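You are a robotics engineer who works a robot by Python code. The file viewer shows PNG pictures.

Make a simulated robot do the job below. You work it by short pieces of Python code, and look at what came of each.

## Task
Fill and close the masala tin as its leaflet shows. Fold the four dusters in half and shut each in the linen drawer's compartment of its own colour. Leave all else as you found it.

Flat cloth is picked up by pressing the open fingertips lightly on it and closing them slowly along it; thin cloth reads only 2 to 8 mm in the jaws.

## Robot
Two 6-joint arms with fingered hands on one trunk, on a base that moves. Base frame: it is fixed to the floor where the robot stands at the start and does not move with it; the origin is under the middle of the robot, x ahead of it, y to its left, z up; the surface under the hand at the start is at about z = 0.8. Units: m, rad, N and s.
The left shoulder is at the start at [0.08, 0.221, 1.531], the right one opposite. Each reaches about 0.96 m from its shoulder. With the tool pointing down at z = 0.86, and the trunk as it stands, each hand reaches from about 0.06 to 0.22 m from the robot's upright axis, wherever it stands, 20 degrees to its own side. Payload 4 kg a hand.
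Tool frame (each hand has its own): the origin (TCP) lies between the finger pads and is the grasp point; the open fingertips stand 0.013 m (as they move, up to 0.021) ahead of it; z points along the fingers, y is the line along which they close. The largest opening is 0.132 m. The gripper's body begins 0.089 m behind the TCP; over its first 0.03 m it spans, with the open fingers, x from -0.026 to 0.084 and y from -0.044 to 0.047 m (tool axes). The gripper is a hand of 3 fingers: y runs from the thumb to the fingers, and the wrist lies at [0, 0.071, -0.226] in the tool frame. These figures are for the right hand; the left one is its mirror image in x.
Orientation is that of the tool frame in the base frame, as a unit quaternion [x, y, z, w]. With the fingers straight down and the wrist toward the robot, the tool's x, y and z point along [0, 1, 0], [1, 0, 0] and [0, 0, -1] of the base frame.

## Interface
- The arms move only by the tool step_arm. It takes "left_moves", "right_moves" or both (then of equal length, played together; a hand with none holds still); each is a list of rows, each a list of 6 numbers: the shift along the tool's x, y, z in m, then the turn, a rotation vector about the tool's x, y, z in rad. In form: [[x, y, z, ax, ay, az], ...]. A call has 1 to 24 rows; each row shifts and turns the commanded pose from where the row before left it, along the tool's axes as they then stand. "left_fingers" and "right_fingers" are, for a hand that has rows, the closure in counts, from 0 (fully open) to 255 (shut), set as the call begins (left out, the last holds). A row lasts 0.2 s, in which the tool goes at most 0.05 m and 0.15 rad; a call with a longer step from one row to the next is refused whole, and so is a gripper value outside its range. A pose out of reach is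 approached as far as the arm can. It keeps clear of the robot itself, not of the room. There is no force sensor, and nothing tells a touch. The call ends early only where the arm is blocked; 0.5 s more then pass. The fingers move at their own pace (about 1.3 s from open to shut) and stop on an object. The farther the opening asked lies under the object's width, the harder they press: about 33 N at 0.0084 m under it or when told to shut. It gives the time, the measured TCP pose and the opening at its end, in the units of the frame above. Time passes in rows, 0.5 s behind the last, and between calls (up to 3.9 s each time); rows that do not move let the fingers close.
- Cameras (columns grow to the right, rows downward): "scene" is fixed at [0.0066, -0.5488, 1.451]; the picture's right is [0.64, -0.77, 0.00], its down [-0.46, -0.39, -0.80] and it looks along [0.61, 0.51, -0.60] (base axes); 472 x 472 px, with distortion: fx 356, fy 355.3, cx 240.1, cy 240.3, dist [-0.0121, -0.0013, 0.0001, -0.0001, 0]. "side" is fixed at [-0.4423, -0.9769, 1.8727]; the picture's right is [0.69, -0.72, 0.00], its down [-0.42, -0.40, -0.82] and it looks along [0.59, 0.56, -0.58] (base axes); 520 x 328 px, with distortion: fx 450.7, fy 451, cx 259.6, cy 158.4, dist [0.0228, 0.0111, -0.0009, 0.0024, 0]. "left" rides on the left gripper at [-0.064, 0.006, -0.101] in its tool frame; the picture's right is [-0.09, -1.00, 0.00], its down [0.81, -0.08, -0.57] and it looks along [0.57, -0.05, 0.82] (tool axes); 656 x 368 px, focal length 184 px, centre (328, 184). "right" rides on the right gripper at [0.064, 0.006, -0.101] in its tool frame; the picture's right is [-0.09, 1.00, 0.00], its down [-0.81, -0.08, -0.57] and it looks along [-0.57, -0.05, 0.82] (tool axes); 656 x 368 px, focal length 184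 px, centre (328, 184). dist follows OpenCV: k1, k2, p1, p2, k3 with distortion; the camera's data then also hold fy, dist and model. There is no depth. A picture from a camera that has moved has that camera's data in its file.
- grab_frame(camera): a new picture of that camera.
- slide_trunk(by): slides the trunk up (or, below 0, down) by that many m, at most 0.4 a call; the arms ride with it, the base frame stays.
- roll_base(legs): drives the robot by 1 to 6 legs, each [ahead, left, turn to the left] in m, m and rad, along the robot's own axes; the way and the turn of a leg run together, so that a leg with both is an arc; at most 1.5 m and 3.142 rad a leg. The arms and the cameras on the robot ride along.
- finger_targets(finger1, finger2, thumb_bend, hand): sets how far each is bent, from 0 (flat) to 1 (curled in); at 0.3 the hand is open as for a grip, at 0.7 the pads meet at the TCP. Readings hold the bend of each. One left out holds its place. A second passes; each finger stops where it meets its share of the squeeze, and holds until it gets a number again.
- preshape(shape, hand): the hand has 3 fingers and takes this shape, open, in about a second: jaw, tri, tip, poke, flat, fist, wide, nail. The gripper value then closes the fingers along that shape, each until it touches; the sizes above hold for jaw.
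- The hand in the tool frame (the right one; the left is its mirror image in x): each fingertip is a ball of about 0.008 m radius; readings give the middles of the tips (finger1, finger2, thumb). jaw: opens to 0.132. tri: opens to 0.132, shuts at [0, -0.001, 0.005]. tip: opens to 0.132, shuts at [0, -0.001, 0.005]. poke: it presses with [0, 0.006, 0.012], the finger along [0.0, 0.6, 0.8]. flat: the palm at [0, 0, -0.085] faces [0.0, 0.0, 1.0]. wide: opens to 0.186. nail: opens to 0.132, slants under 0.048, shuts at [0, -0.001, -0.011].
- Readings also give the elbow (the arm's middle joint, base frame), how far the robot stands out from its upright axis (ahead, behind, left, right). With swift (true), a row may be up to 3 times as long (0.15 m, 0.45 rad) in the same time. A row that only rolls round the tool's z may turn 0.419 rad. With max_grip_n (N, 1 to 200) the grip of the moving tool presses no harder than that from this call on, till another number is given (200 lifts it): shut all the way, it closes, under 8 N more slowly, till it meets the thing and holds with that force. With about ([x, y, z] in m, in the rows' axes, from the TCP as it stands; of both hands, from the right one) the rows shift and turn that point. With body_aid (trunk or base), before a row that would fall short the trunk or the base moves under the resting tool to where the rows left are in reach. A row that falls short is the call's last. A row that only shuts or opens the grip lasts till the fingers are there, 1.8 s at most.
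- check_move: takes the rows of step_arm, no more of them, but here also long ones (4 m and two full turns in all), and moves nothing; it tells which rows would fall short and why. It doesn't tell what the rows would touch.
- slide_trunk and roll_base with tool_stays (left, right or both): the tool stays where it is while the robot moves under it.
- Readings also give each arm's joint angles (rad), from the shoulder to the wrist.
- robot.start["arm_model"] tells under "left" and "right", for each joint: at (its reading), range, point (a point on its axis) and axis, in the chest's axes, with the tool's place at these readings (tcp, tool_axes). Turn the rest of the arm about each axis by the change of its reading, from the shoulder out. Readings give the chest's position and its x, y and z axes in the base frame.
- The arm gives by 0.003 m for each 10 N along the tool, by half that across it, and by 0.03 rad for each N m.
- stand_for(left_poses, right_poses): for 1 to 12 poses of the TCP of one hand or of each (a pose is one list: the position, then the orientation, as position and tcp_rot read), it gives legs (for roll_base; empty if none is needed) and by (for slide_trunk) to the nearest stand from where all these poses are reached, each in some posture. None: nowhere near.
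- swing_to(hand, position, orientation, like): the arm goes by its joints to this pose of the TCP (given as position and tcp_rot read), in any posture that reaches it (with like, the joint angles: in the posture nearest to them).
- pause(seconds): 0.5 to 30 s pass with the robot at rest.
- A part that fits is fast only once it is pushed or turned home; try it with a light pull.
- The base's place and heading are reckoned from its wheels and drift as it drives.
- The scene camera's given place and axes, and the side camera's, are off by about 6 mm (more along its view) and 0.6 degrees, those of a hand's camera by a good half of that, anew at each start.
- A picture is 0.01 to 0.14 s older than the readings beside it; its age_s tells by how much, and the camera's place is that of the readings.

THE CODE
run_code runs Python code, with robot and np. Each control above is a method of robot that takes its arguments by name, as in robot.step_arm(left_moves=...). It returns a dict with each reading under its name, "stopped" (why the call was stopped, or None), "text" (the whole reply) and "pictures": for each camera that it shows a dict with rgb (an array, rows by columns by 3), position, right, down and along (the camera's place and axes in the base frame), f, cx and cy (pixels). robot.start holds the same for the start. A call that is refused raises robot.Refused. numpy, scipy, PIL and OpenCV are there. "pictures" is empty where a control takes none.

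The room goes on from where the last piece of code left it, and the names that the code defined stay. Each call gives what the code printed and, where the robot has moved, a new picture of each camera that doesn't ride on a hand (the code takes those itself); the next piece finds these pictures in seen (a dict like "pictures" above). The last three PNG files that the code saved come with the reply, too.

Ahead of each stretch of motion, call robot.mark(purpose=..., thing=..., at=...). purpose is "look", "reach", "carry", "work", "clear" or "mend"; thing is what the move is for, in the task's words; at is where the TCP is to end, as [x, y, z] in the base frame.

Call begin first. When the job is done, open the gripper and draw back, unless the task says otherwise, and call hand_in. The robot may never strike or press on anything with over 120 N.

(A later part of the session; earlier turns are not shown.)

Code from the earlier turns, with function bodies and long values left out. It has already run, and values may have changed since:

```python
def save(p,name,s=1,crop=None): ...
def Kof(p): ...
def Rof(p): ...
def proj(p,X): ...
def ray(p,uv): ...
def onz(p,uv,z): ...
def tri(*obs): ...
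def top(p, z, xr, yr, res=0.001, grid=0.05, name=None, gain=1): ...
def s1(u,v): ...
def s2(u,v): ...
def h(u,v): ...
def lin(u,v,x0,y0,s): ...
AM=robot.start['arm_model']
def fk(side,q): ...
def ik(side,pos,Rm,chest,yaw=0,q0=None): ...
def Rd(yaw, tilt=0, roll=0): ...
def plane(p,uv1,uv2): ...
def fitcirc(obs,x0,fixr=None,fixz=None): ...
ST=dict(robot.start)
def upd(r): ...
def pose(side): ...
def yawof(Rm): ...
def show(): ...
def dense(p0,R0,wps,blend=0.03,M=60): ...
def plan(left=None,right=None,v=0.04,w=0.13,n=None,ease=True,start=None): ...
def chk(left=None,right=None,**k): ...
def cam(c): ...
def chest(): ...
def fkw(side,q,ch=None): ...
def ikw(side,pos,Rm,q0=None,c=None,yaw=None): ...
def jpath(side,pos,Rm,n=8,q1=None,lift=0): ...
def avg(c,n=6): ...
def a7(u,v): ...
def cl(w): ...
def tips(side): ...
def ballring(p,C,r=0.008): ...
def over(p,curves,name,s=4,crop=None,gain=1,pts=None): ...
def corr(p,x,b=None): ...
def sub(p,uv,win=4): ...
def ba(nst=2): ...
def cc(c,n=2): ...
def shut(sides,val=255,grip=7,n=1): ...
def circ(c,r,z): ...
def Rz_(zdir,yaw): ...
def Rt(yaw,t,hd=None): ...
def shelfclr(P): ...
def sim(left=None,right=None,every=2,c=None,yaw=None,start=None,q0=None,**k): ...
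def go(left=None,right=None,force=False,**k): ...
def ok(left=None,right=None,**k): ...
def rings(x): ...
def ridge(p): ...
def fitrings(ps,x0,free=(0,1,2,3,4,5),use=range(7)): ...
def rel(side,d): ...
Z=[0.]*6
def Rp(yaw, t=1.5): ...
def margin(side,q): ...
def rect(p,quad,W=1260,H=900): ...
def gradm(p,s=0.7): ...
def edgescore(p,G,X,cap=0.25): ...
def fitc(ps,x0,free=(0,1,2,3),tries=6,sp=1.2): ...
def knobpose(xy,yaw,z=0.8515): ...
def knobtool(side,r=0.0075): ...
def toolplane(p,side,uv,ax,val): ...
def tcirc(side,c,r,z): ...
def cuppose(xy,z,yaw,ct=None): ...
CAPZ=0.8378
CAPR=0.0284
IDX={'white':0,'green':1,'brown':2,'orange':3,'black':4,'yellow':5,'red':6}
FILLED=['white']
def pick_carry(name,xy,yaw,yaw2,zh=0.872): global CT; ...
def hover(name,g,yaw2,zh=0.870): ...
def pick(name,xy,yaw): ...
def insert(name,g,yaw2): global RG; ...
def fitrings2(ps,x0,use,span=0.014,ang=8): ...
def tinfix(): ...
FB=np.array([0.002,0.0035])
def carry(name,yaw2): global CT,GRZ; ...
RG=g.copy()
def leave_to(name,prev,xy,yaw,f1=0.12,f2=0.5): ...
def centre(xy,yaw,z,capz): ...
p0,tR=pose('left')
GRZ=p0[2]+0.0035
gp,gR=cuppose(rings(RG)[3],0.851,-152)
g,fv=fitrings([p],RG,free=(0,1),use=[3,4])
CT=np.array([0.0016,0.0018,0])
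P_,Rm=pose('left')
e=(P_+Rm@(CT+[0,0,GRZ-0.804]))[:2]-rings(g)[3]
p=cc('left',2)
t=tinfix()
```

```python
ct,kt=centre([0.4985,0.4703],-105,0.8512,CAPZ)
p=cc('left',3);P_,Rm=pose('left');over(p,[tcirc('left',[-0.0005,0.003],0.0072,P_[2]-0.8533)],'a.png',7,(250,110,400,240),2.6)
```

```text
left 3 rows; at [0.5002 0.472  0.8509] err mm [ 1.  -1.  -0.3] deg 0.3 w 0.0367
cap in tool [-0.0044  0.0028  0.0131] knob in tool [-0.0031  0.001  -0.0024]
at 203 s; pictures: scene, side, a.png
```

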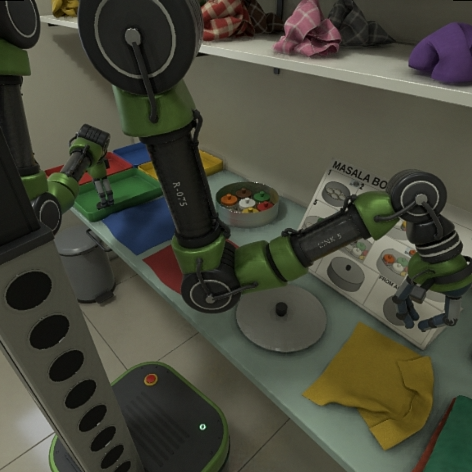

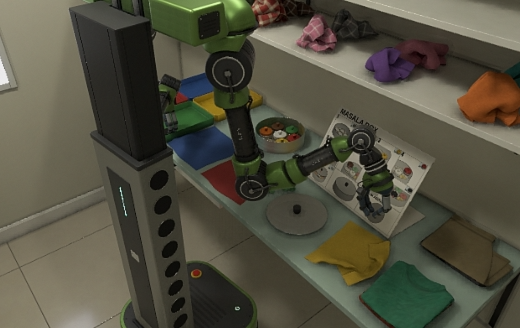

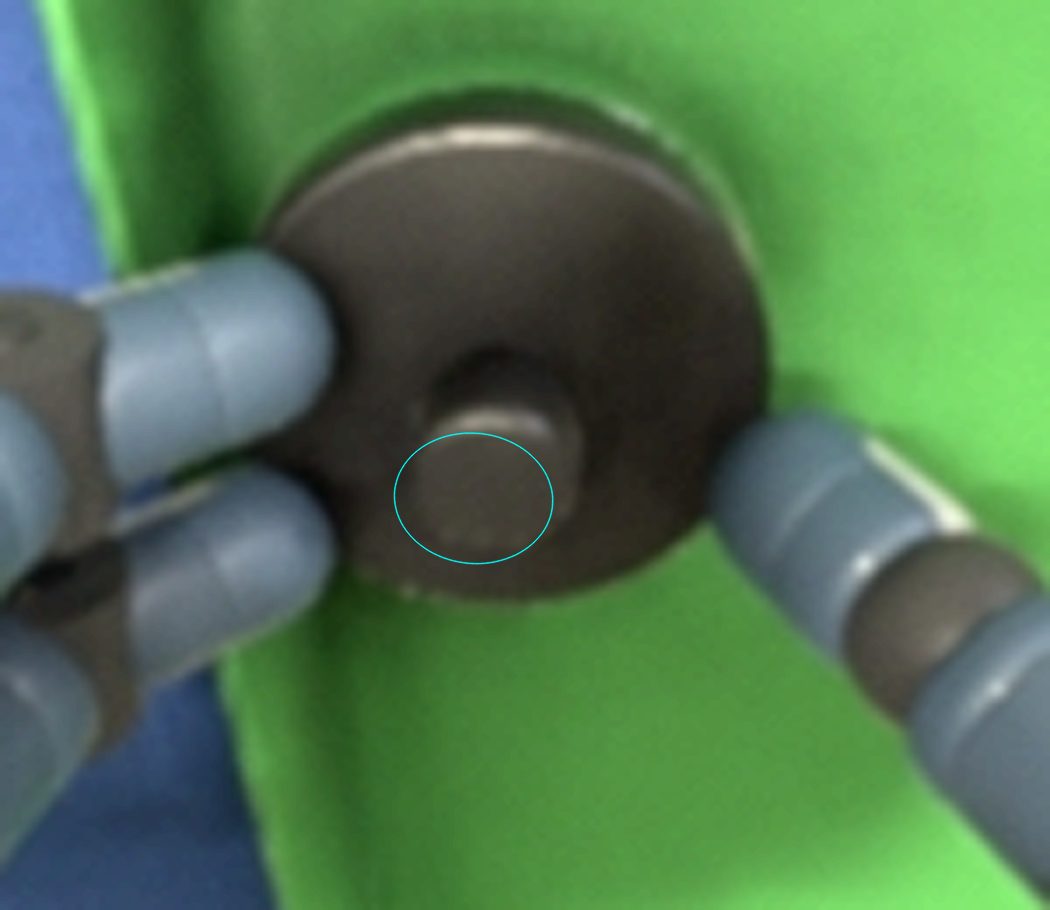

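```python
upd(robot.step_arm(left_moves=[[-0.0018,-0.001,0,0,0,0],Z,Z,Z],left_fingers=254,max_grip_n=15));print(ST['left_fingertips'],knobtool('left'),ST['left_width'],pose('left')[0])
p0,tR=pose('left');GRZ=p0[2]
gp,gR=cuppose(rings(RG)[4],0.851,-105)
robot.mark(purpose='carry',thing='black cup',at=gp.tolist())
if knobtool('left')[1]<0.016:
    go(left=[(p0+[0,0,0.02],None)],n=2,quiet=True);print(ST['left_fingertips'],knobtool('left'))
p=cc('left',1);over(p,[],'b.png',6,(240,90,420,250),2.2)
```

```text
[[-0.0117, 0.0129, 0.0058], [0.0126, 0.0111, 0.0064], [0.0005, -0.0123, 0.0054]] (array([-0.0002,  0.0029]), np.float64(0.015219952341149165)) 0.0042 [0.4995 0.4736 0.8513]
[[-0.0126, 0.0109, 0.0058], [0.0117, 0.01, 0.0044], [-0.0001, -0.0093, 0.0036]] (array([-0.0007,  0.0043]), np.float64(0.013622516111404658))
at 205 s; pictures: scene, side, b.png
```

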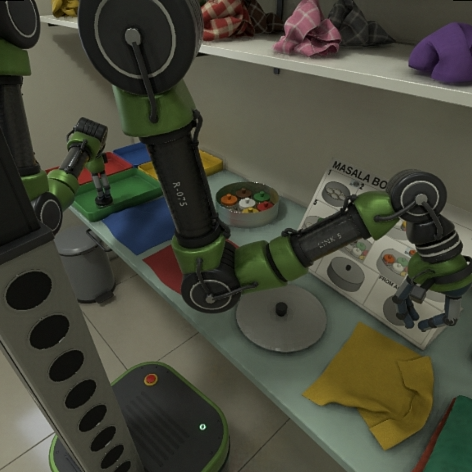

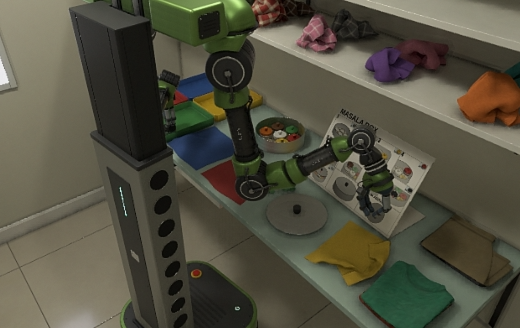

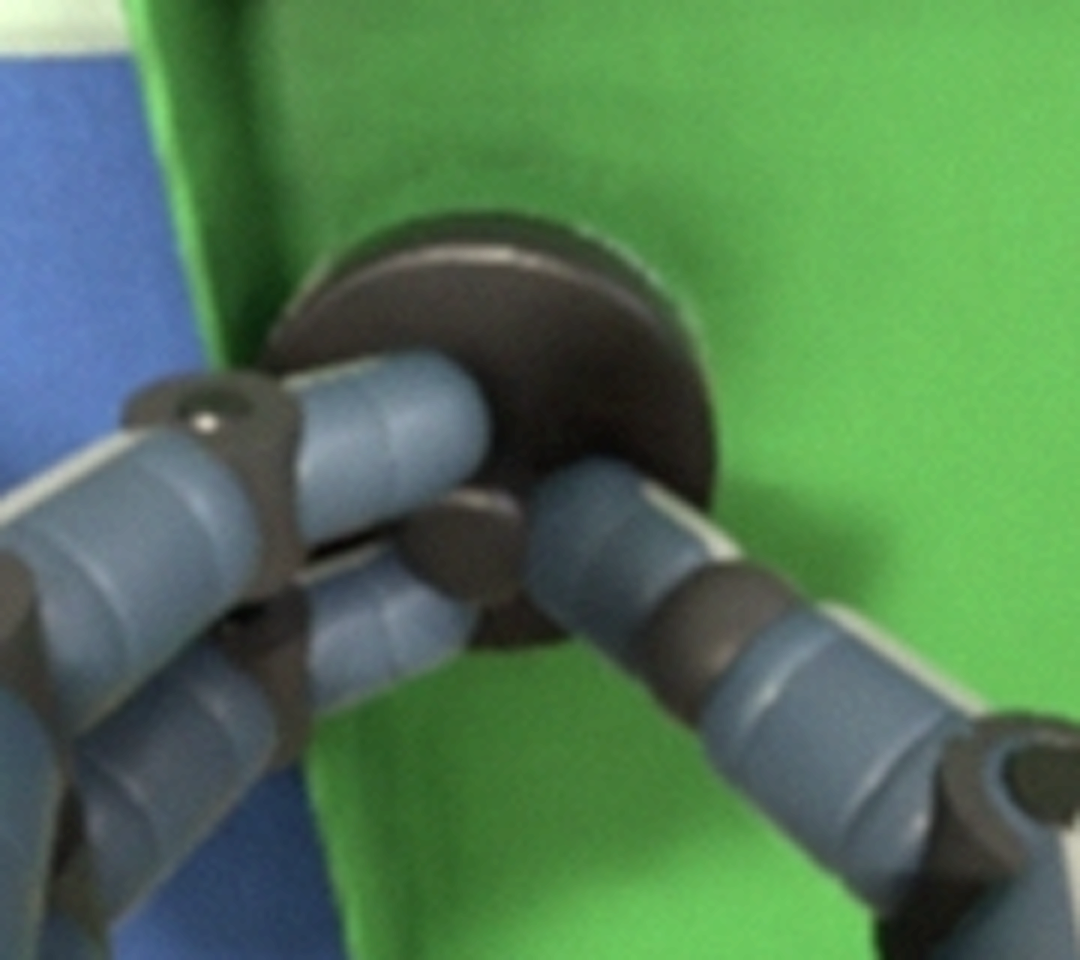

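```python
show()
print(gp, gR, GRZ, p0, CT, FILLED)
print(ST.keys())
```

```text
left [0.4984 0.4732 0.8709] yaw -105.2 z [-0.001 -0.004 -1.   ] w 0.0067 q [ 0.6  -0.37  0.    2.21 -0.44 -1.3  -2.44] elb [0.2003, 0.2118, 1.0422]
right [ 0.5185 -0.5195  0.9673] yaw 88.2 z [ 0.004 -0.006 -1.   ] w 0.0028 q [ 0.87  0.05  0.    2.12 -0.44 -1.6  -2.55] elb [0.3205, -0.2146, 1.0358]
t 205.5 base [0.2037, 0.0517, 0.002] chest [0.2055, 0.0483, 1.4056] stopped None
[0.7479 0.1211 0.851 ] [[ 0.9659 -0.2588  0.    ]
 [-0.2588 -0.9659  0.    ]
 [ 0.      0.     -1.    ]] 0.8513 [0.4995 0.4736 0.8513] [0.0016 0.0018 0.    ] ['white', 'yellow', 'red', 'green', 'brown', 'orange']
dict_keys(['stopped', 'text', 'time', 'left_position', 'left_tcp_rot', 'left_width', 'left_shape', 'left_bend', 'left_fingertips', 'left_joint angles', 'left_elbow', 'right_position', 'right_tcp_rot', 'right_width', 'right_shape', 'right_bend', 'right_fingertips', 'right_joint angles', 'right_elbow', 'trunk travel left (down, up)', 'robot x, y, heading', 'stands out', 'chest position', 'chest axes', 'pictures', 'arm_model', "left joints allow a turn about the tool's z of", "right joints allow a turn about the tool's z of", 'right hand out of reach, approached as far as the arm can'])
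at 205 s; pictures: none, as the robot has not moved
```

```python
print(IDX,RG,rings(RG))
```

```text
{'white': 0, 'green': 1, 'brown': 2, 'orange': 3, 'black': 4, 'yellow': 5, 'red': 6} [ 0.8133  0.1066 -0.1889  0.0655  0.0313  0.8145] [array([0.8133, 0.1066]), array([0.8776, 0.0943]), array([0.8561, 0.1562]), array([0.7918, 0.1684]), array([0.749 , 0.1189]), array([0.7705, 0.0571]), array([0.8348, 0.0448])]
at 205 s; pictures: none, as the robot has not moved
```

```python
pa,Ra=pose('left')
c,r=knobtool('left');print(c,r)
CT=np.array([-0.0005,0.0033,0])
gp,gR=cuppose(rings(RG)[4],0.851,-105)
robot.mark(purpose='carry',thing='black cup',at=gp.tolist())
d=gp-pa;d[2]=0
base0=np.r_[pa[:2],0.851]
wl=[(base0+[0,0,0.045],Ra),(base0+d*0.06+[0,0,0.082],gR),(base0+d*0.5+[0,0,0.098],gR),(gp-d*0.04+[0,0,0.085],gR),(gp+[0,0,0.062],gR)]
go(left=wl,v=0.042,quiet=True)
c,r=knobtool('left');print('knob in tool',c,r,ST['left_fingertips'])
p=cc('left',3)
g,fv=fitrings([p],RG,free=(0,1),use=[4]);print(g,fv)
over(p,[tcirc('left',CT,0.0275,GRZ-0.804),tcirc('left',CT,CAPR,GRZ-CAPZ)]+[circ(c,RG[4],RG[5]) for c in rings(RG)]+[circ(RG[:2],0.104,0.858)],'a.png',4,(170,0,490,260),1.4)
show()
```

```text
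[-0.0007  0.0043] 0.013622516111404658
knob in tool [-0.0007  0.004 ] 0.013763784283946664 [[-0.0126, 0.0109, 0.0058], [0.0117, 0.01, 0.0044], [0.0006, -0.0097, 0.0035]]
[ 0.8109  0.1071 -0.1889  0.0655  0.0313  0.8145] -2.5889369997088636
left [0.7534 0.1216 0.913 ] yaw -104.8 z [ 0.     0.002 -1.   ] w 0.0053 q [-0.45  0.34  0.    1.56 -0.74 -1.94 -1.64] elb [0.4296, 0.2019, 1.0673]
right [ 0.5178 -0.5197  0.9664] yaw 88.2 z [ 0.004 -0.006 -1.   ] w 0.0028 q [ 0.88  0.04  0.    2.12 -0.44 -1.6  -2.55] elb [0.3215, -0.2152, 1.0328]
t 209.2 base [0.2037, 0.0517, 0.002] chest [0.2081, 0.047, 1.4055] stopped None
at 209 s; pictures: scene, side, a.png
```

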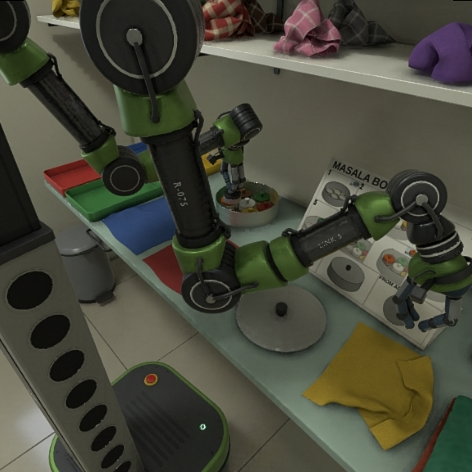

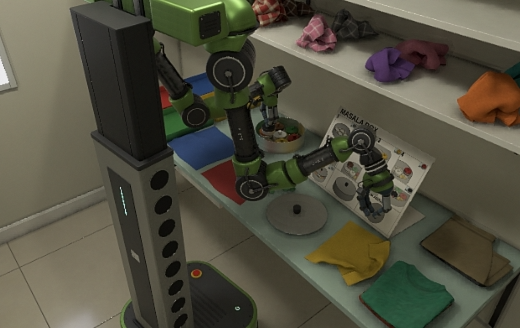

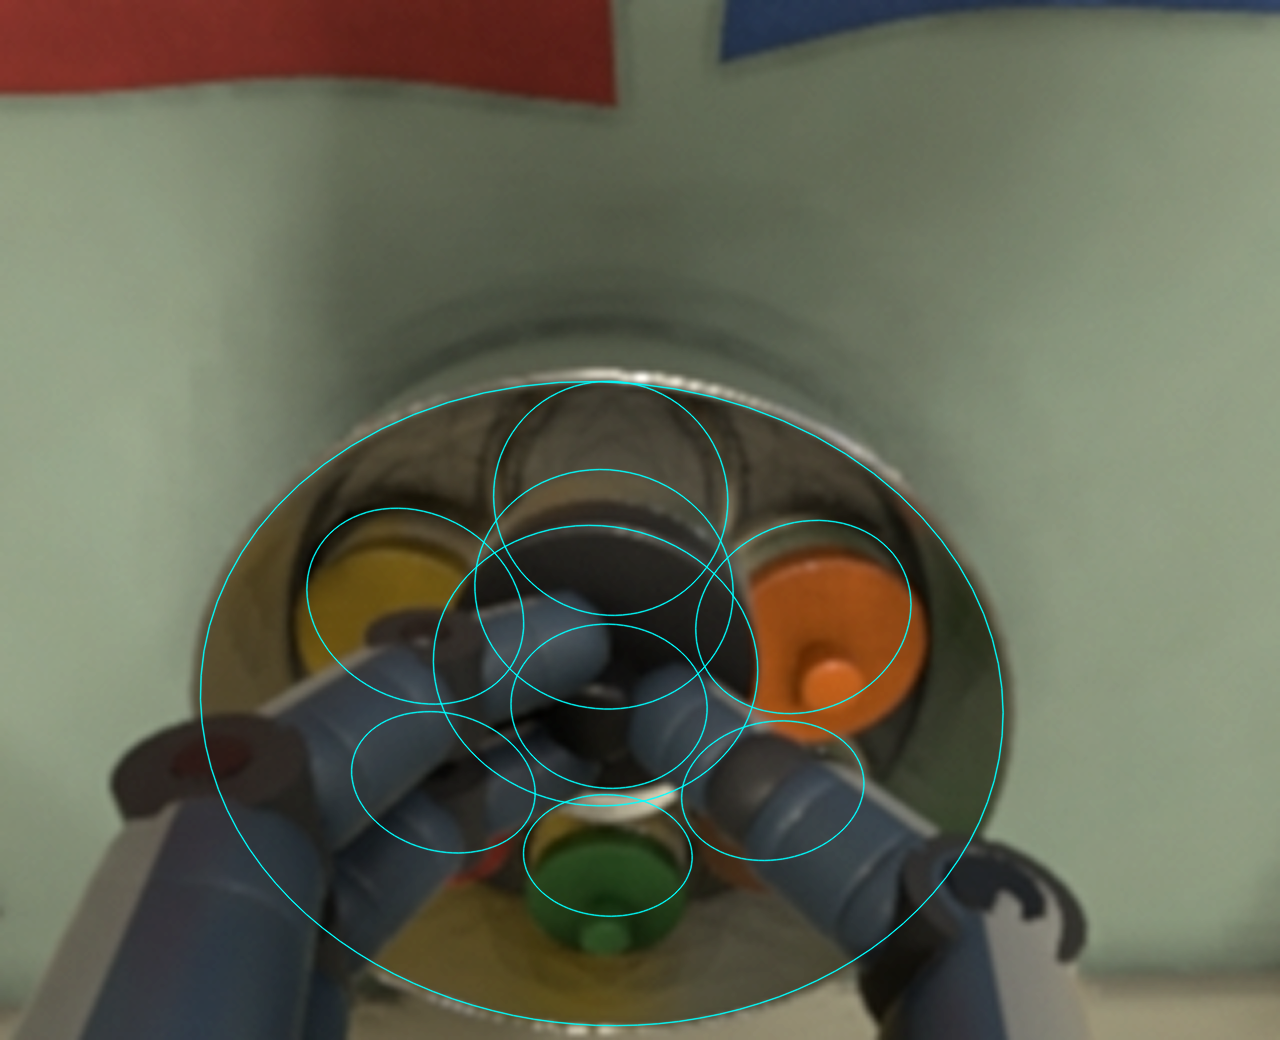

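```python
CT=np.array([-0.0006,0.0033,0]);H=GRZ-0.804
ring=rings(RG)[4]+np.array([-0.0003,0.0002])
go(left=[cuppose(ring,GRZ+0.0175,-105)],n=4,quiet=True)
P_,Rm=pose('left');e=(P_+Rm@(CT+[0,0,H]))[:2]-ring;print('cup-ring mm',e*1e3,P_)
p=cc('left',3)
over(p,[tcirc('left',CT,0.0275,H)]+[circ(c,RG[4],RG[5]) for c in rings(RG)]+[circ(RG[:2],0.104,0.858)],'a.png',4,(170,0,490,260),1.5)
if np.linalg.norm(e)<0.004:
    go(left=[(np.r_[P_[:2]-e,P_[2]-0.003],None),(np.r_[P_[:2]-e,GRZ-0.0025],None)],n=5,v=0.004);print('grip z',GRZ,ST['left_fingertips'])
    p=cc('left',3);over(p,[circ(c,RG[4],RG[5]) for c in rings(RG)]+[circ(RG[:2],0.104,0.858)],'b.png',4,(170,0,490,260),1.6)
```

```text
cup-ring mm [-0.1461  0.0441] [0.7499 0.1221 0.8695]
left 5 rows; at [0.7494 0.1225 0.8506] err mm [-0.6  0.4  1.8] deg 0.1 w 0.0051
grip z 0.8513 [[-0.0118, 0.0098, 0.0043], [0.0117, 0.01, 0.0044], [0.0006, -0.0097, 0.0035]]
at 212 s; pictures: scene, side, a.png, b.png
```

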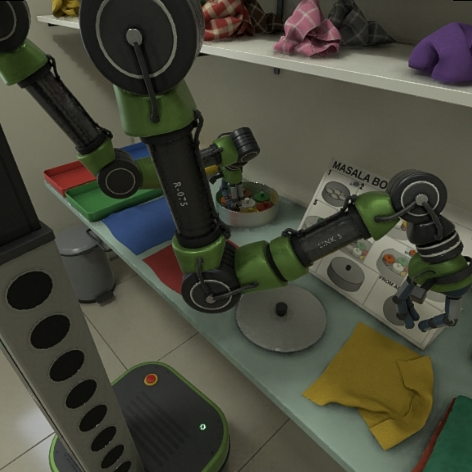

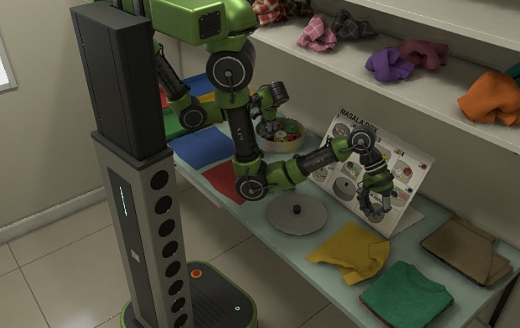

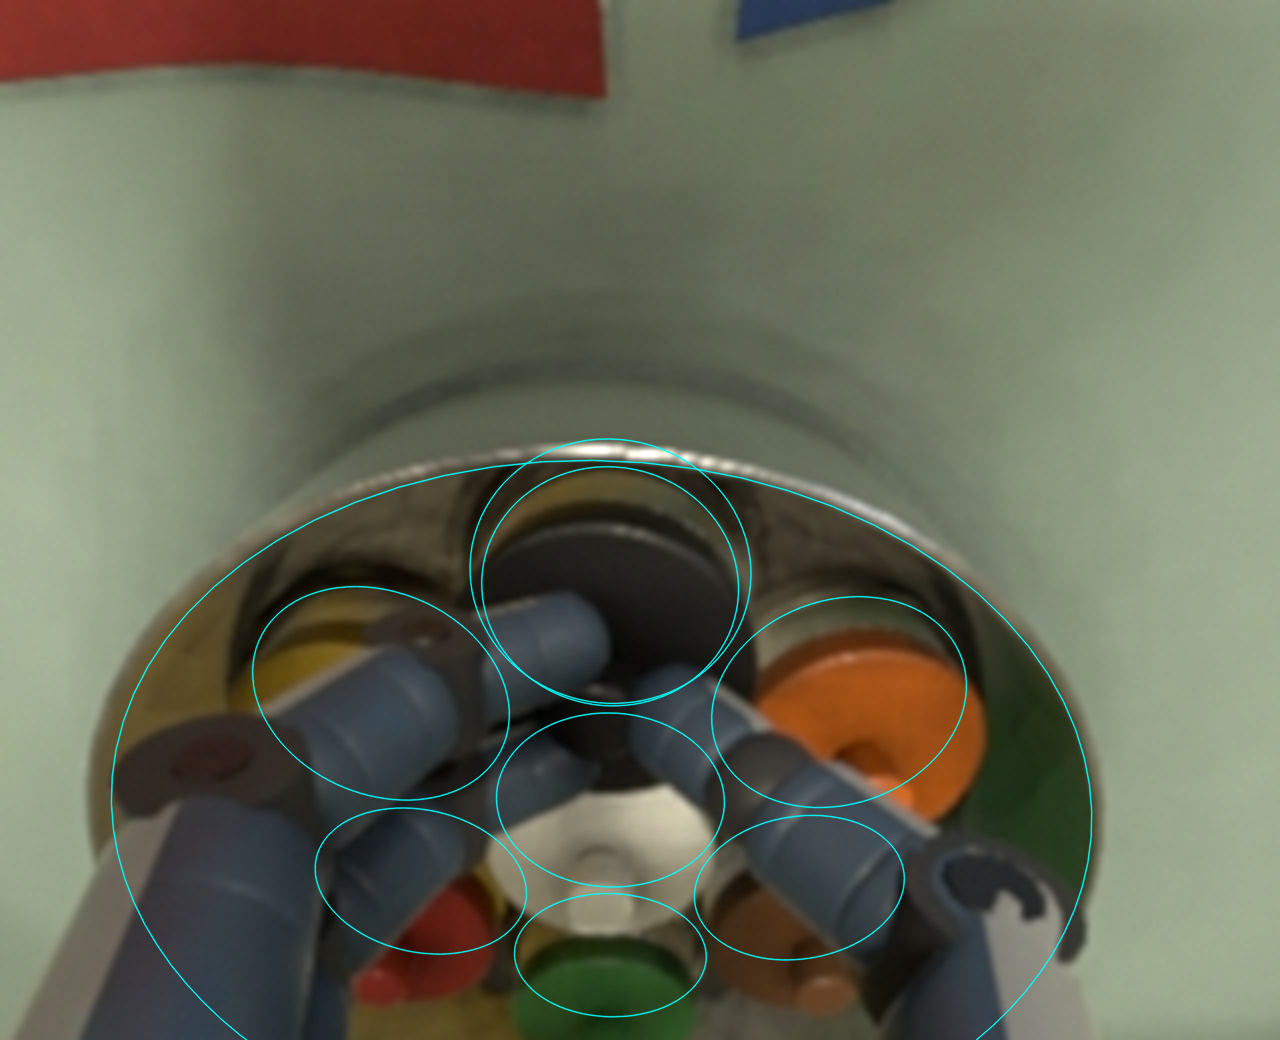

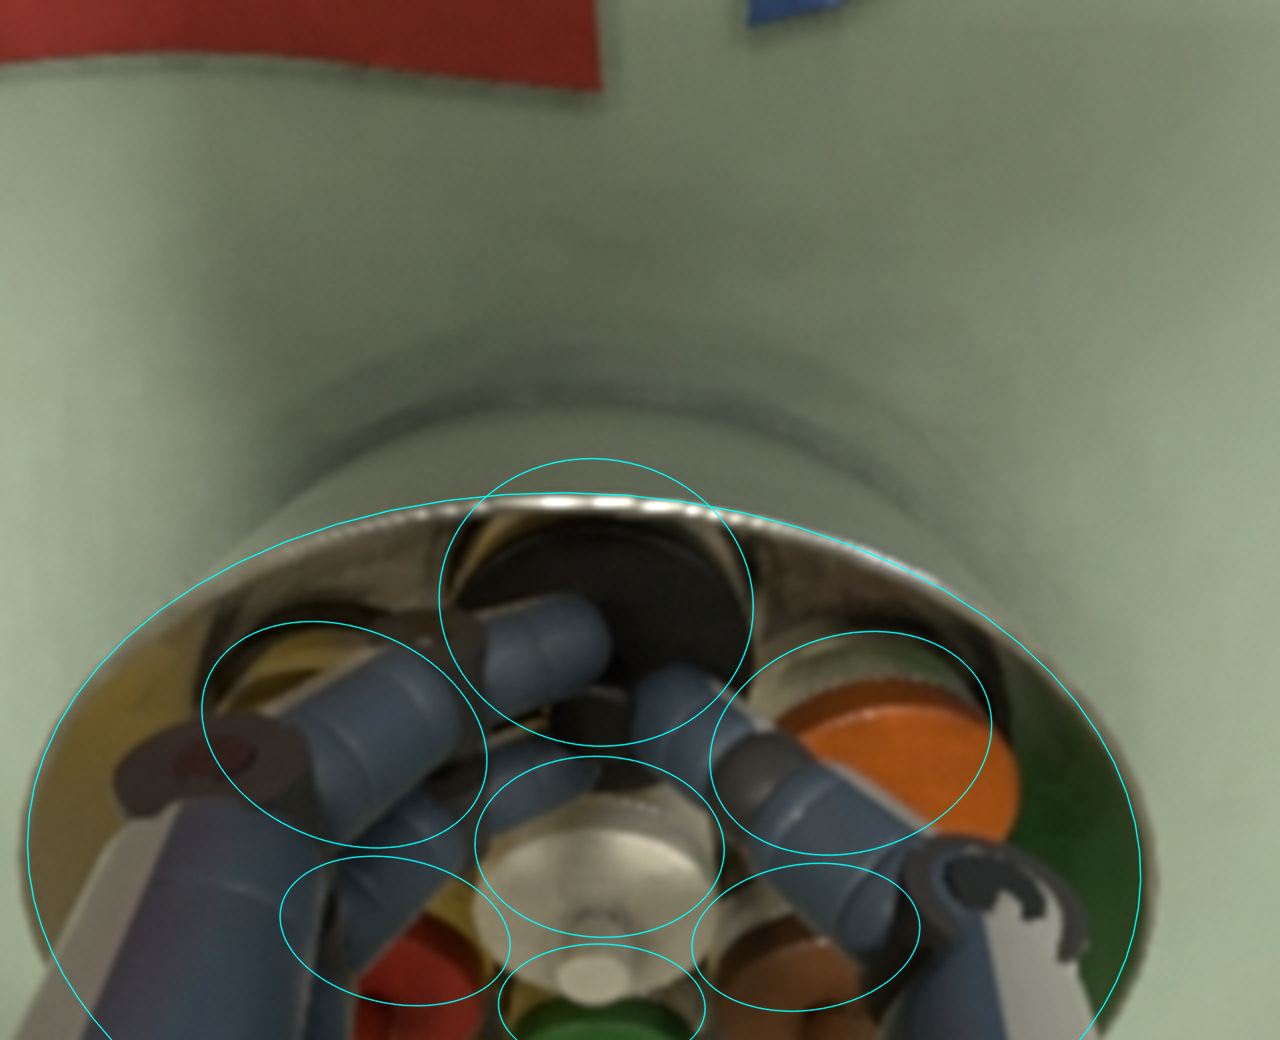

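```python
FILLED.append('black')
LID=np.array([0.5004,-0.2535])
pa,Ra=pose('left')
robot.mark(purpose='clear',thing='black cup',at=(pa+[0,0,0.032]).tolist())
upd(robot.step_arm(left_moves=[Z,rel('left',[0,0,0.002]),rel('left',[0,0,0.008]),rel('left',[0,0,0.022]),rel('left',[0,0,0.03])],left_fingers=cl(0.023)))
PT=cc('left',3)
c=fitc([PT],[RG[0],RG[1],0.859,0.105],sp=2,tries=10);print('rim',c)
over(PT,[circ(c[:2],c[3],c[2])]+[circ(k,CAPR,CAPZ) for k in rings(RG)],'a.png',4,(170,40,490,300),1.5)
show()
pl=pose('left')[0];pr=pose('right')[0]
tp,tR=knobpose(LID,135,0.875)
WL=[(pl+[-0.02,0.03,0.035],Rd(-105)),(np.array([0.60,0.36,0.97]),Rd(-103)),(np.array([0.56,0.41,0.97]),Rd(-103))]
WR=[(pr*0.55+tp*0.45+[0,0,0.025],Rd(108)),(tp+[0,-0.012,0.035],Rd(132)),(tp,tR)]
sim(WL,WR,every=3);print(ok(WL,WR))
```

```text
rim [0.8137 0.1064 0.8609 0.1035]
left [0.7496 0.1224 0.909 ] yaw -105.2 z [ 0.002 -0.    -1.   ] w 0.0235 q [-0.45  0.33  0.    1.56 -0.74 -1.93 -1.64] elb [0.4275, 0.2024, 1.0654]
right [ 0.5178 -0.5197  0.9664] yaw 88.2 z [ 0.004 -0.006 -1.   ] w 0.0028 q [ 0.88  0.04  0.    2.12 -0.44 -1.6  -2.55] elb [0.3215, -0.2152, 1.0328]
t 214.1 base [0.2037, 0.0517, 0.002] chest [0.2081, 0.047, 1.4055] stopped None
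l 0 [0.75  0.122 0.909] q [-0.45  0.33  1.55 -0.74 -1.92 -1.65] e 0.000 wr [0.73 0.05 1.13] el [0.43 0.2  1.06] shelf 0.163
l 3 [0.735 0.145 0.935] q [-0.42  0.29  1.69 -0.76 -1.98 -1.74] e 0.000 wr [0.72 0.08 1.16] el [0.42 0.21 1.06] shelf 0.137
l 6 [0.687 0.221 0.953] q [-0.29  0.13  1.96 -0.78 -1.99 -1.9 ] e 0.000 wr [0.67 0.15 1.18] el [0.37 0.24 1.04] shelf 0.120
l 9 [0.629 0.314 0.964] q [-0.07 -0.04  2.2  -0.74 -1.92 -2.09] e 0.000 wr [0.61 0.25 1.19] el [0.31 0.26 1.03] shelf 0.121
l 12 [0.569 0.398 0.97 ] q [ 0.23 -0.17  2.35 -0.63 -1.78 -2.29] e 0.000 wr [0.55 0.33 1.2 ] el [0.26 0.26 1.03] shelf 0.159
l 13 [0.56 0.41 0.97] q [ 0.28 -0.18  2.36 -0.61 -1.76 -2.33] e 0.000 wr [0.54 0.34 1.2 ] el [0.25 0.26 1.03] shelf 0.167
r 0 [ 0.518 -0.52   0.966] q [ 0.86  0.04  2.12 -0.45 -1.6  -2.54] e 0.000 wr [ 0.52 -0.45  1.19] el [ 0.32 -0.22  1.03] shelf 0.124
r 3 [ 0.513 -0.43   0.954] q [ 0.72 -0.18  2.31 -0.39 -1.53 -2.63] e 0.000 wr [ 0.5  -0.36  1.18] el [ 0.26 -0.16  1.03] shelf 0.153
r 6 [ 0.508 -0.357  0.937] q [ 0.55 -0.36  2.4  -0.36 -1.44 -2.64] e 0.000 wr [ 0.48 -0.29  1.16] el [ 0.2  -0.12  1.04] shelf 0.184
r 9 [ 0.504 -0.297  0.919] q [ 0.35 -0.49  2.43 -0.37 -1.34 -2.59] e 0.000 wr [ 0.46 -0.24  1.14] el [ 0.15 -0.13  1.06] shelf 0.211
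r 12 [ 0.502 -0.258  0.883] q [ 0.19 -0.57  2.37 -0.4  -1.22 -2.51] e 0.000 wr [ 0.45 -0.21  1.11] el [ 0.12 -0.14  1.07] shelf 0.247
r 13 [ 0.502 -0.255  0.875] q [ 0.18 -0.58  2.34 -0.41 -1.2  -2.5 ] e 0.000 wr [ 0.45 -0.21  1.1 ] el [ 0.12 -0.14  1.07] shelf 0.253
arm-arm [0.42 0.41 0.41 0.4  0.39 0.4  0.4  0.41 0.41 0.42 0.43 0.43 0.42 0.42]
right hand would fall short: row 8, 9, 10, 11, 12, 13 (row 8: the arm would meet the robot's body; short by 0.019 m and 0.052 rad; another posture of the arm reaches the
at 214 s; pictures: scene, side, a.png
```

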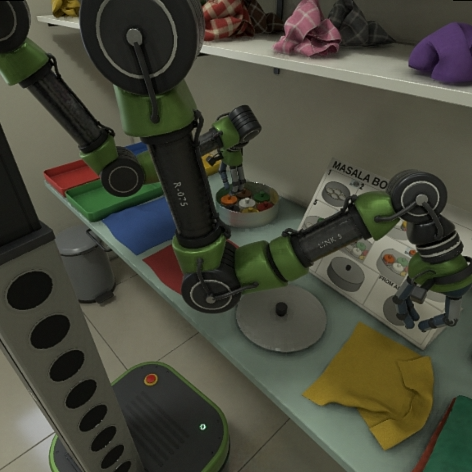

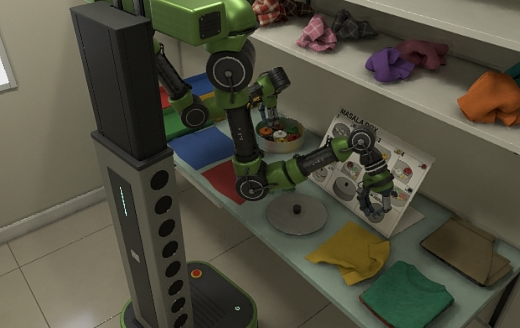

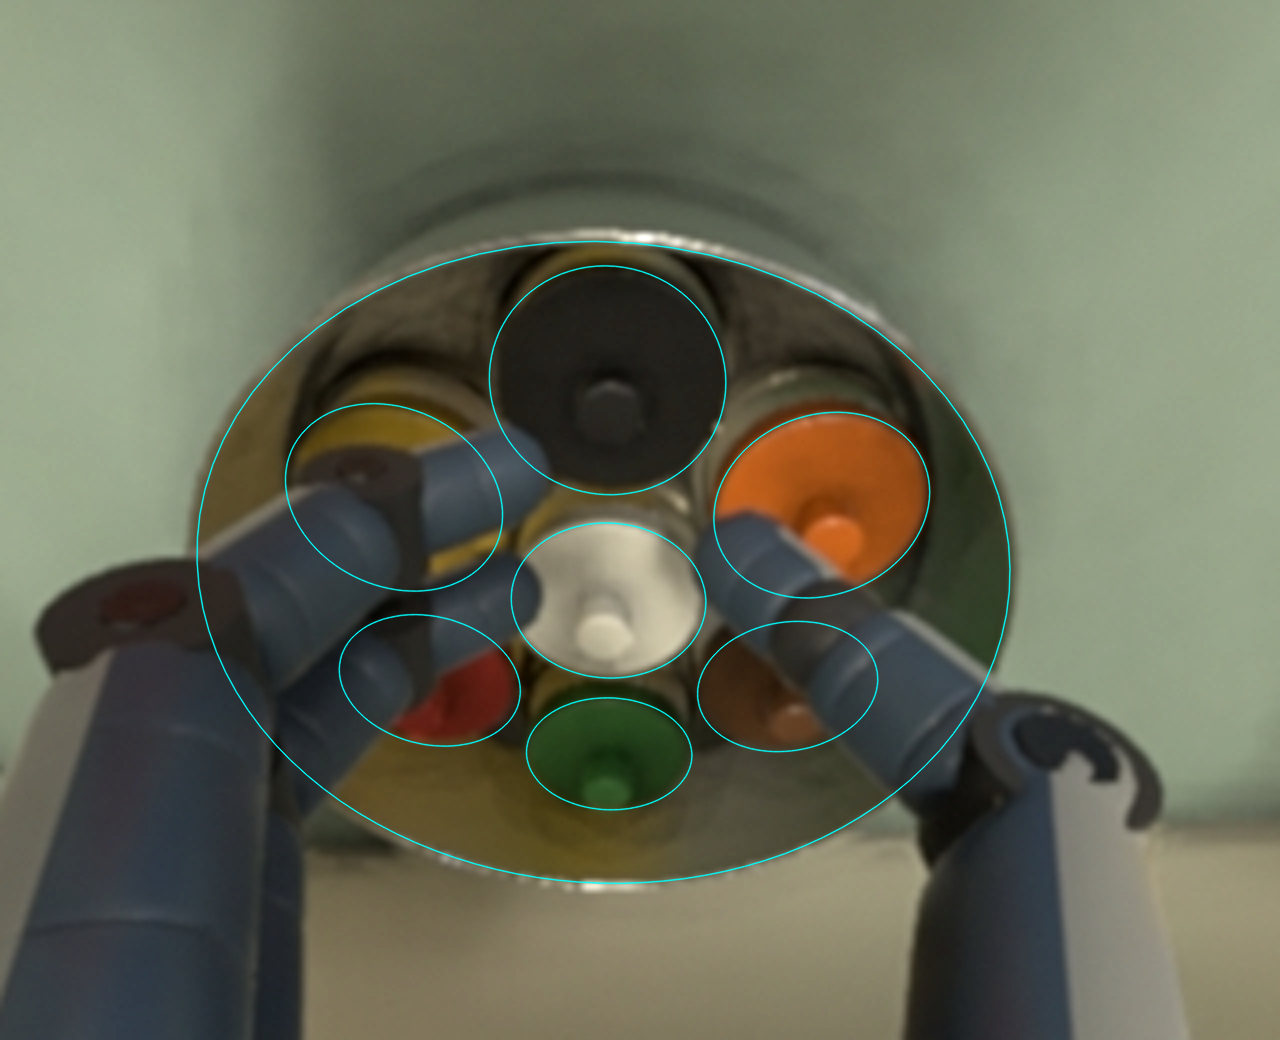

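```python
TIN=np.array([0.8137,0.1064])
pr,Rr=pose('right')
for yw in (20,40,60,75,90,105,120):
    tp,tR=knobpose(LID,yw,0.822)
    WR=[(pr*0.55+tp*0.45+[0,0,0.05],Rd(88*.55+yw*.45)),(tp+[0,0,0.06],tR),(tp,tR)]
    q,e,pts=ikw('right',tp,tR)
    print(yw,np.delete(q,2).round(2),pts[3].round(2),round(e,4),ok(None,WR))
for yw in (90,105,120,135,150):
    tp,tR=knobpose(TIN,yw,0.93);q,e,pts=ikw('right',tp,tR);print('tin',yw,np.delete(q,2).round(2),pts[3].round(2),round(e,4))
    for c in ([0.12,0.047,1.4055],[0.14,0.047,1.4055],[0.208,0.047,1.5]):
        tp,tR=knobpose(TIN,yw,0.877);q,e,pts=ikw('right',tp,tR,c=c);print('    ',c,np.delete(q,2).round(2),pts[3].round(2),round(e,4))
for c in ([0.12,0.047,1.4055],[0.14,0.047,1.4055],[0.208,0.047,1.5]):
    tp,tR=knobpose(LID,110,0.822);q,e,pts=ikw('right',tp,tR,c=c);print('lid',c,np.delete(q,2).round(2),pts[3].round(2),round(e,4))
print(AM['right']['range']);print(ST['stands out'],ST['trunk travel left (down, up)'])
```

```text
20 [ 0.27 -0.4   2.06 -0.41 -2.01 -0.77] [ 0.18 -0.15  1.05] 0.0466 right hand would fall short: row 6, 7, 8, 9, 10 (row 6: joint 5 at its end (1 is at the shoulder); short by 0.016 m and 0.07 rad; the last pose is in reach with the trunk
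40 [ 0.18 -0.36  2.05 -0.57 -2.01 -1.06] [ 0.19 -0.16  1.04] 0.022 right hand would fall short: row 6, 7, 8 (row 6: joint 5 at its end (1 is at the shoulder); short by 0.038 m and 0.105 rad; the last pose is in reach with the trunk moved
60 [ 0.08 -0.35  2.05 -0.68 -1.96 -1.31] [ 0.19 -0.17  1.04] 0.0 right hand would fall short: row 7, 8 (row 7: joint 5 at its end (1 is at the shoulder); short by 0.006 m and 0.017 rad; another posture of the arm reaches the last pose;
75 [ 0.06 -0.4   2.09 -0.7  -1.79 -1.49] [ 0.17 -0.17  1.04] 0.0 every row is in reach
90 [ 0.05 -0.45  2.12 -0.7  -1.62 -1.67] [ 0.16 -0.17  1.05] 0.0 every row is in reach
105 [ 0.07 -0.5   2.15 -0.66 -1.43 -1.87] [ 0.14 -0.17  1.06] 0.0 right hand would fall short: row 7, 8, 9, 10 (row 7: the arm would meet the robot's body; short by 0.04 m and 0.035 rad; another posture of the arm reaches the last pose;
120 [ 0.11 -0.54  2.17 -0.58 -1.23 -2.12] [ 0.12 -0.16  1.06] 0.0 right hand would fall short: row 6, 7, 8, 9, 10 (row 6: the arm would meet the robot's body; short by 0.015 m and 0.035 rad; another posture of the arm reaches the last p
tin 90 [-0.58  0.78  0.87 -0.63 -2.   -1.15] [ 0.53 -0.02  1.17] 0.0
     [0.12, 0.047, 1.4055] [-0.51  1.05  0.21 -0.59 -1.52 -0.95] [ 0.5  -0.01  1.25] 0.0338
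     [0.14, 0.047, 1.4055] [-0.52  1.05  0.21 -0.59 -1.56 -0.94] [ 0.51 -0.    1.25] 0.0232
     [0.208, 0.047, 1.5] [-0.58  0.9   0.21 -0.57 -1.48 -0.83] [ 0.55 -0.    1.3 ] 0.019
tin 105 [-0.59  0.71  0.99 -0.69 -1.89 -1.4 ] [ 0.51 -0.02  1.15] 0.0
     [0.12, 0.047, 1.4055] [-0.52  1.05  0.21 -0.67 -1.41 -1.14] [ 0.49 -0.    1.25] 0.0241
     [0.14, 0.047, 1.4055] [-0.53  1.04  0.21 -0.67 -1.45 -1.14] [0.51 0.   1.25] 0.0134
     [0.208, 0.047, 1.5] [-0.59  0.89  0.21 -0.66 -1.38 -1.01] [0.55 0.   1.29] 0.01
tin 120 [-0.6   0.65  1.1  -0.71 -1.76 -1.63] [ 0.5  -0.03  1.13] 0.0
     [0.12, 0.047, 1.4055] [-0.52  1.04  0.21 -0.73 -1.29 -1.34] [ 0.49 -0.    1.25] 0.0135
     [0.14, 0.047, 1.4055] [-0.54  1.03  0.21 -0.72 -1.33 -1.34] [0.51 0.   1.25] 0.0028
     [0.208, 0.047, 1.5] [-0.6   0.88  0.21 -0.74 -1.26 -1.2 ] [0.54 0.   1.29] 0.0
tin 135 [-0.6   0.59  1.2  -0.68 -1.63 -1.85] [ 0.48 -0.04  1.12] 0.0
     [0.12, 0.047, 1.4055] [-0.52  1.03  0.21 -0.75 -1.15 -1.55] [ 0.49 -0.    1.25] 0.0026
     [0.14, 0.047, 1.4055] [-0.54  0.85  0.57 -0.7  -1.31 -1.67] [ 0.48 -0.02  1.19] 0.0
     [0.208, 0.047, 1.5] [-0.6   0.68  0.62 -0.73 -1.24 -1.53] [ 0.5  -0.03  1.23] 0.0
tin 150 [-0.59  0.54  1.29 -0.62 -1.49 -2.09] [ 0.47 -0.05  1.1 ] 0.0
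     [0.12, 0.047, 1.4055] [-0.51  0.86  0.56 -0.66 -1.12 -1.9 ] [ 0.47 -0.02  1.19] 0.0
     [0.14, 0.047, 1.4055] [-0.53  0.75  0.76 -0.64 -1.2  -1.95] [ 0.46 -0.03  1.16] 0.0
     [0.208, 0.047, 1.5] [-0.59  0.59  0.78 -0.69 -1.12 -1.79] [ 0.48 -0.04  1.21] 0.0
lid [0.12, 0.047, 1.4055] [ 0.05 -0.27  1.99 -0.64 -1.44 -1.98] [ 0.13 -0.17  1.03] 0.0
lid [0.14, 0.047, 1.4055] [ 0.06 -0.32  2.03 -0.64 -1.43 -1.97] [ 0.13 -0.17  1.04] 0.0
lid [0.208, 0.047, 1.5] [ 0.08 -0.47  1.85 -0.7  -1.16 -1.78] [ 0.15 -0.17  1.15] 0.0
[[-1.8675, 1.8675], [-1.15192, 2.16421], [0.0, 0.0], [0.03491, 2.56563], [-2.86234, 2.86234], [-2.00713, 2.00713], [-3.00197, 3.00197]]
[0.584, 0.29, 0.315, 0.626] [-0.658, 0.182]
at 214 s; pictures: scene, side
```

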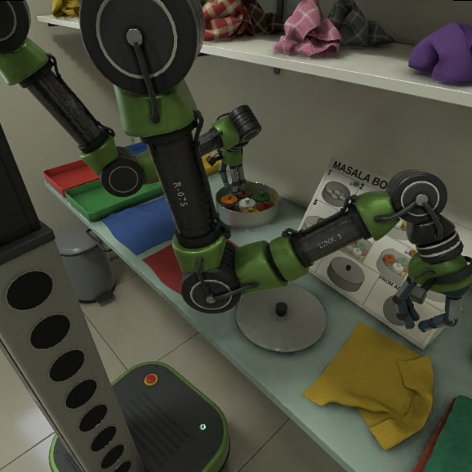

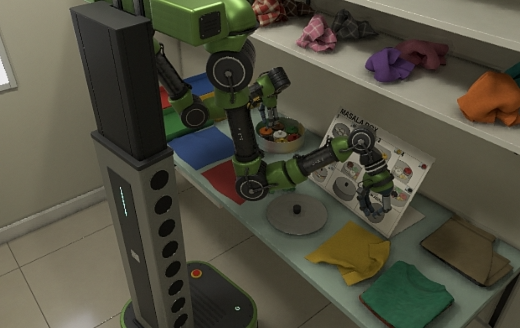

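```python
pl=pose('left')[0];pr=pose('right')[0]
tp,tR=knobpose(LID,82,0.862)
WL=[(pl+[-0.02,0.03,0.035],Rd(-105)),(np.array([0.60,0.36,0.97]),Rd(-103)),(np.array([0.57,0.40,0.97]),Rd(-103))]
WR=[(pr*0.55+tp*0.45+[0,0,0.02],Rd(86)),(tp+[0,-0.015,0.03],Rd(83)),(tp,tR)]
print(ok(WL,WR))
robot.mark(purpose='reach',thing='lid of the masala tin',at=knobpose(LID,82,0.821)[0].tolist())
go(WL,WR,rf=cl(0.04),v=0.042)
show()
p=cc('right',3);PL1=p
c=fitc([p,cc('scene',3),cc('side',3)],[LID[0],LID[1],0.807,0.106],sp=2,tries=10);print('lid',c)
c1=fitc([p],[LID[0],LID[1],0.807,0.106],free=(0,1,3),sp=2,tries=10);print('lid',c1)
over(p,[circ(c1[:2],c1[3],c1[2]),circ(c1[:2],0.01,0.83)],'a.png',3,(110,0,550,330),1.5)
save(p,'b.png',8,(270,80,390,200))
```

```text
every row is in reach
left 12 rows; at [0.5704 0.4003 0.972 ] err mm [0.4 0.3 2. ] deg 0.4 w 0.0235
right 12 rows; at [ 0.5001 -0.2563  0.8621] err mm [ 0.1 -0.   0.1] deg 0.5 w 0.0391
left [0.5704 0.4003 0.972 ] yaw -103.2 z [-0.006  0.001 -1.   ] w 0.0235 q [ 0.22 -0.16  0.    2.35 -0.64 -1.8  -2.3 ] elb [0.2617, 0.2661, 1.0302]
right [ 0.5001 -0.2563  0.8621] yaw 81.5 z [ 0.002 -0.002 -1.   ] w 0.0391 q [ 0.07 -0.42  0.    2.22 -0.72 -1.8  -1.65] elb [0.1692, -0.1649, 1.0467]
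t 217.8 base [0.2037, 0.0517, 0.002] chest [0.206, 0.0502, 1.4065] stopped None
lid [ 0.4993 -0.2524  0.8085  0.1057]
lid [ 0.5    -0.2526  0.807   0.1068]
at 218 s; pictures: scene, side, a.png, b.png
```

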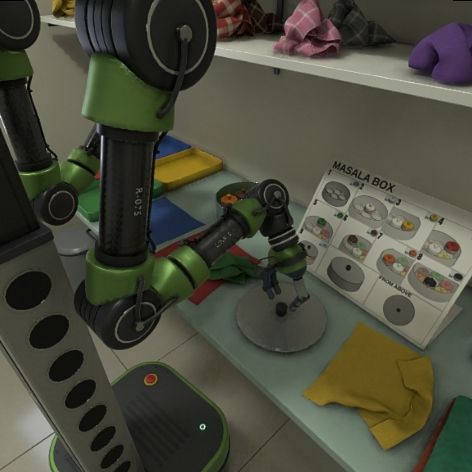

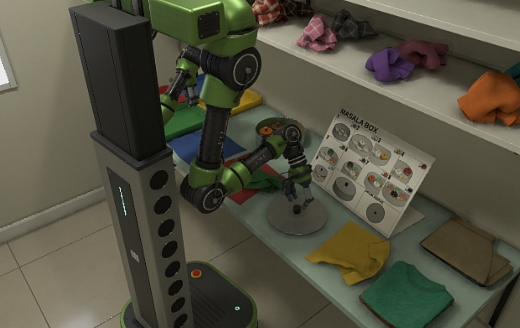

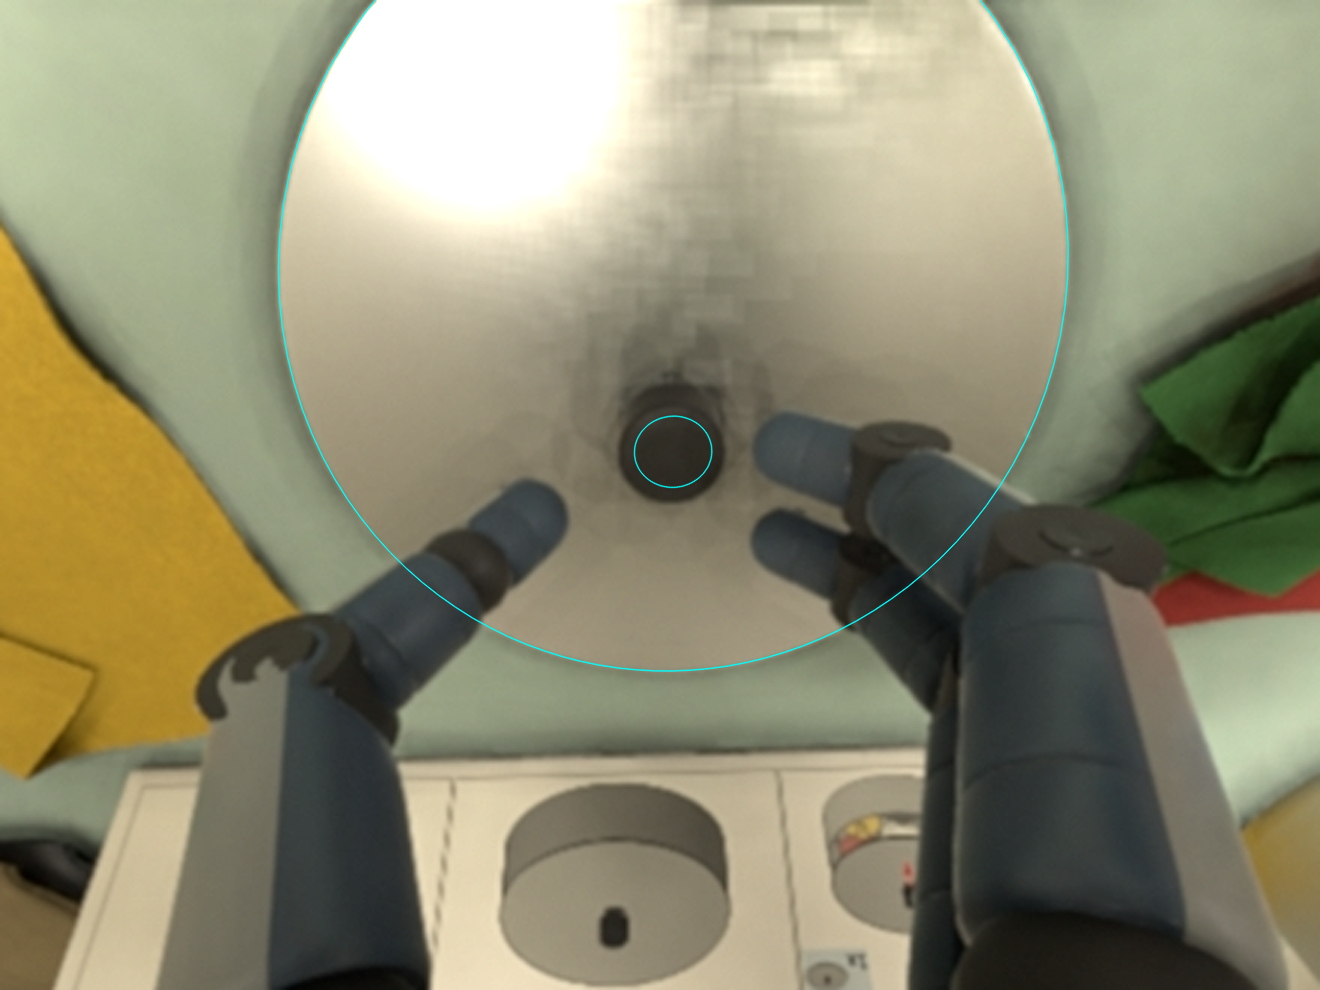

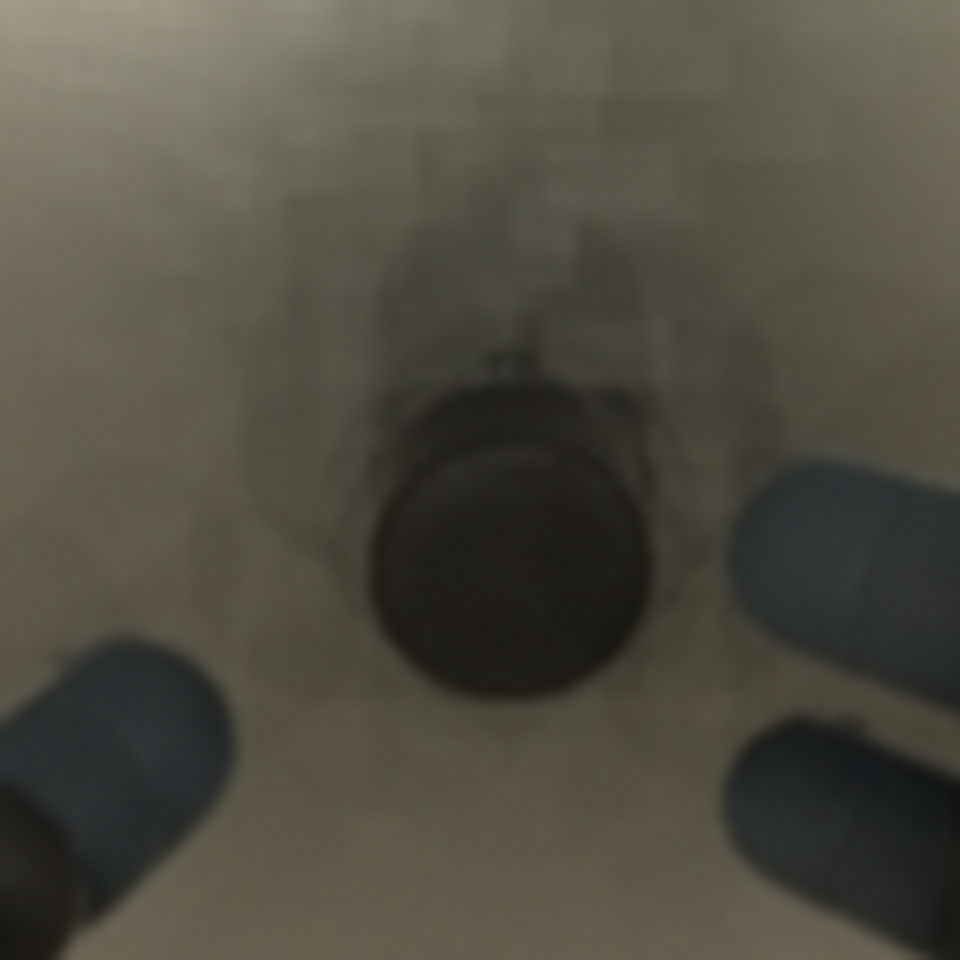

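```python
p=PL1
for z in (0.828,0.830,0.832):
    k=fitc([p],[0.5,-0.2526,z,0.013],free=(0,1,3),sp=1,tries=8);print(k)
a=cc('scene',4)
over(a,[circ(c1[:2],0.013,0.83),circ(c1[:2],0.013,0.808),circ(c1[:2],0.1065,0.807)],'a.png',9,(230,280,335,360),1.6)
over(p,[circ(c1[:2],0.013,0.83),circ(c1[:2],0.013,0.808)],'b.png',12,(300,110,370,180),2.5)
save(p['rgb'][::-1,::-1].copy(),'c.png',6,(180,0,400,130))
```

```text
[ 0.502  -0.2533  0.828   0.014 ]
[ 0.501  -0.2531  0.83    0.0137]
[ 0.5001 -0.253   0.832   0.0135]
at 218 s; pictures: a.png, b.png, c.png
```

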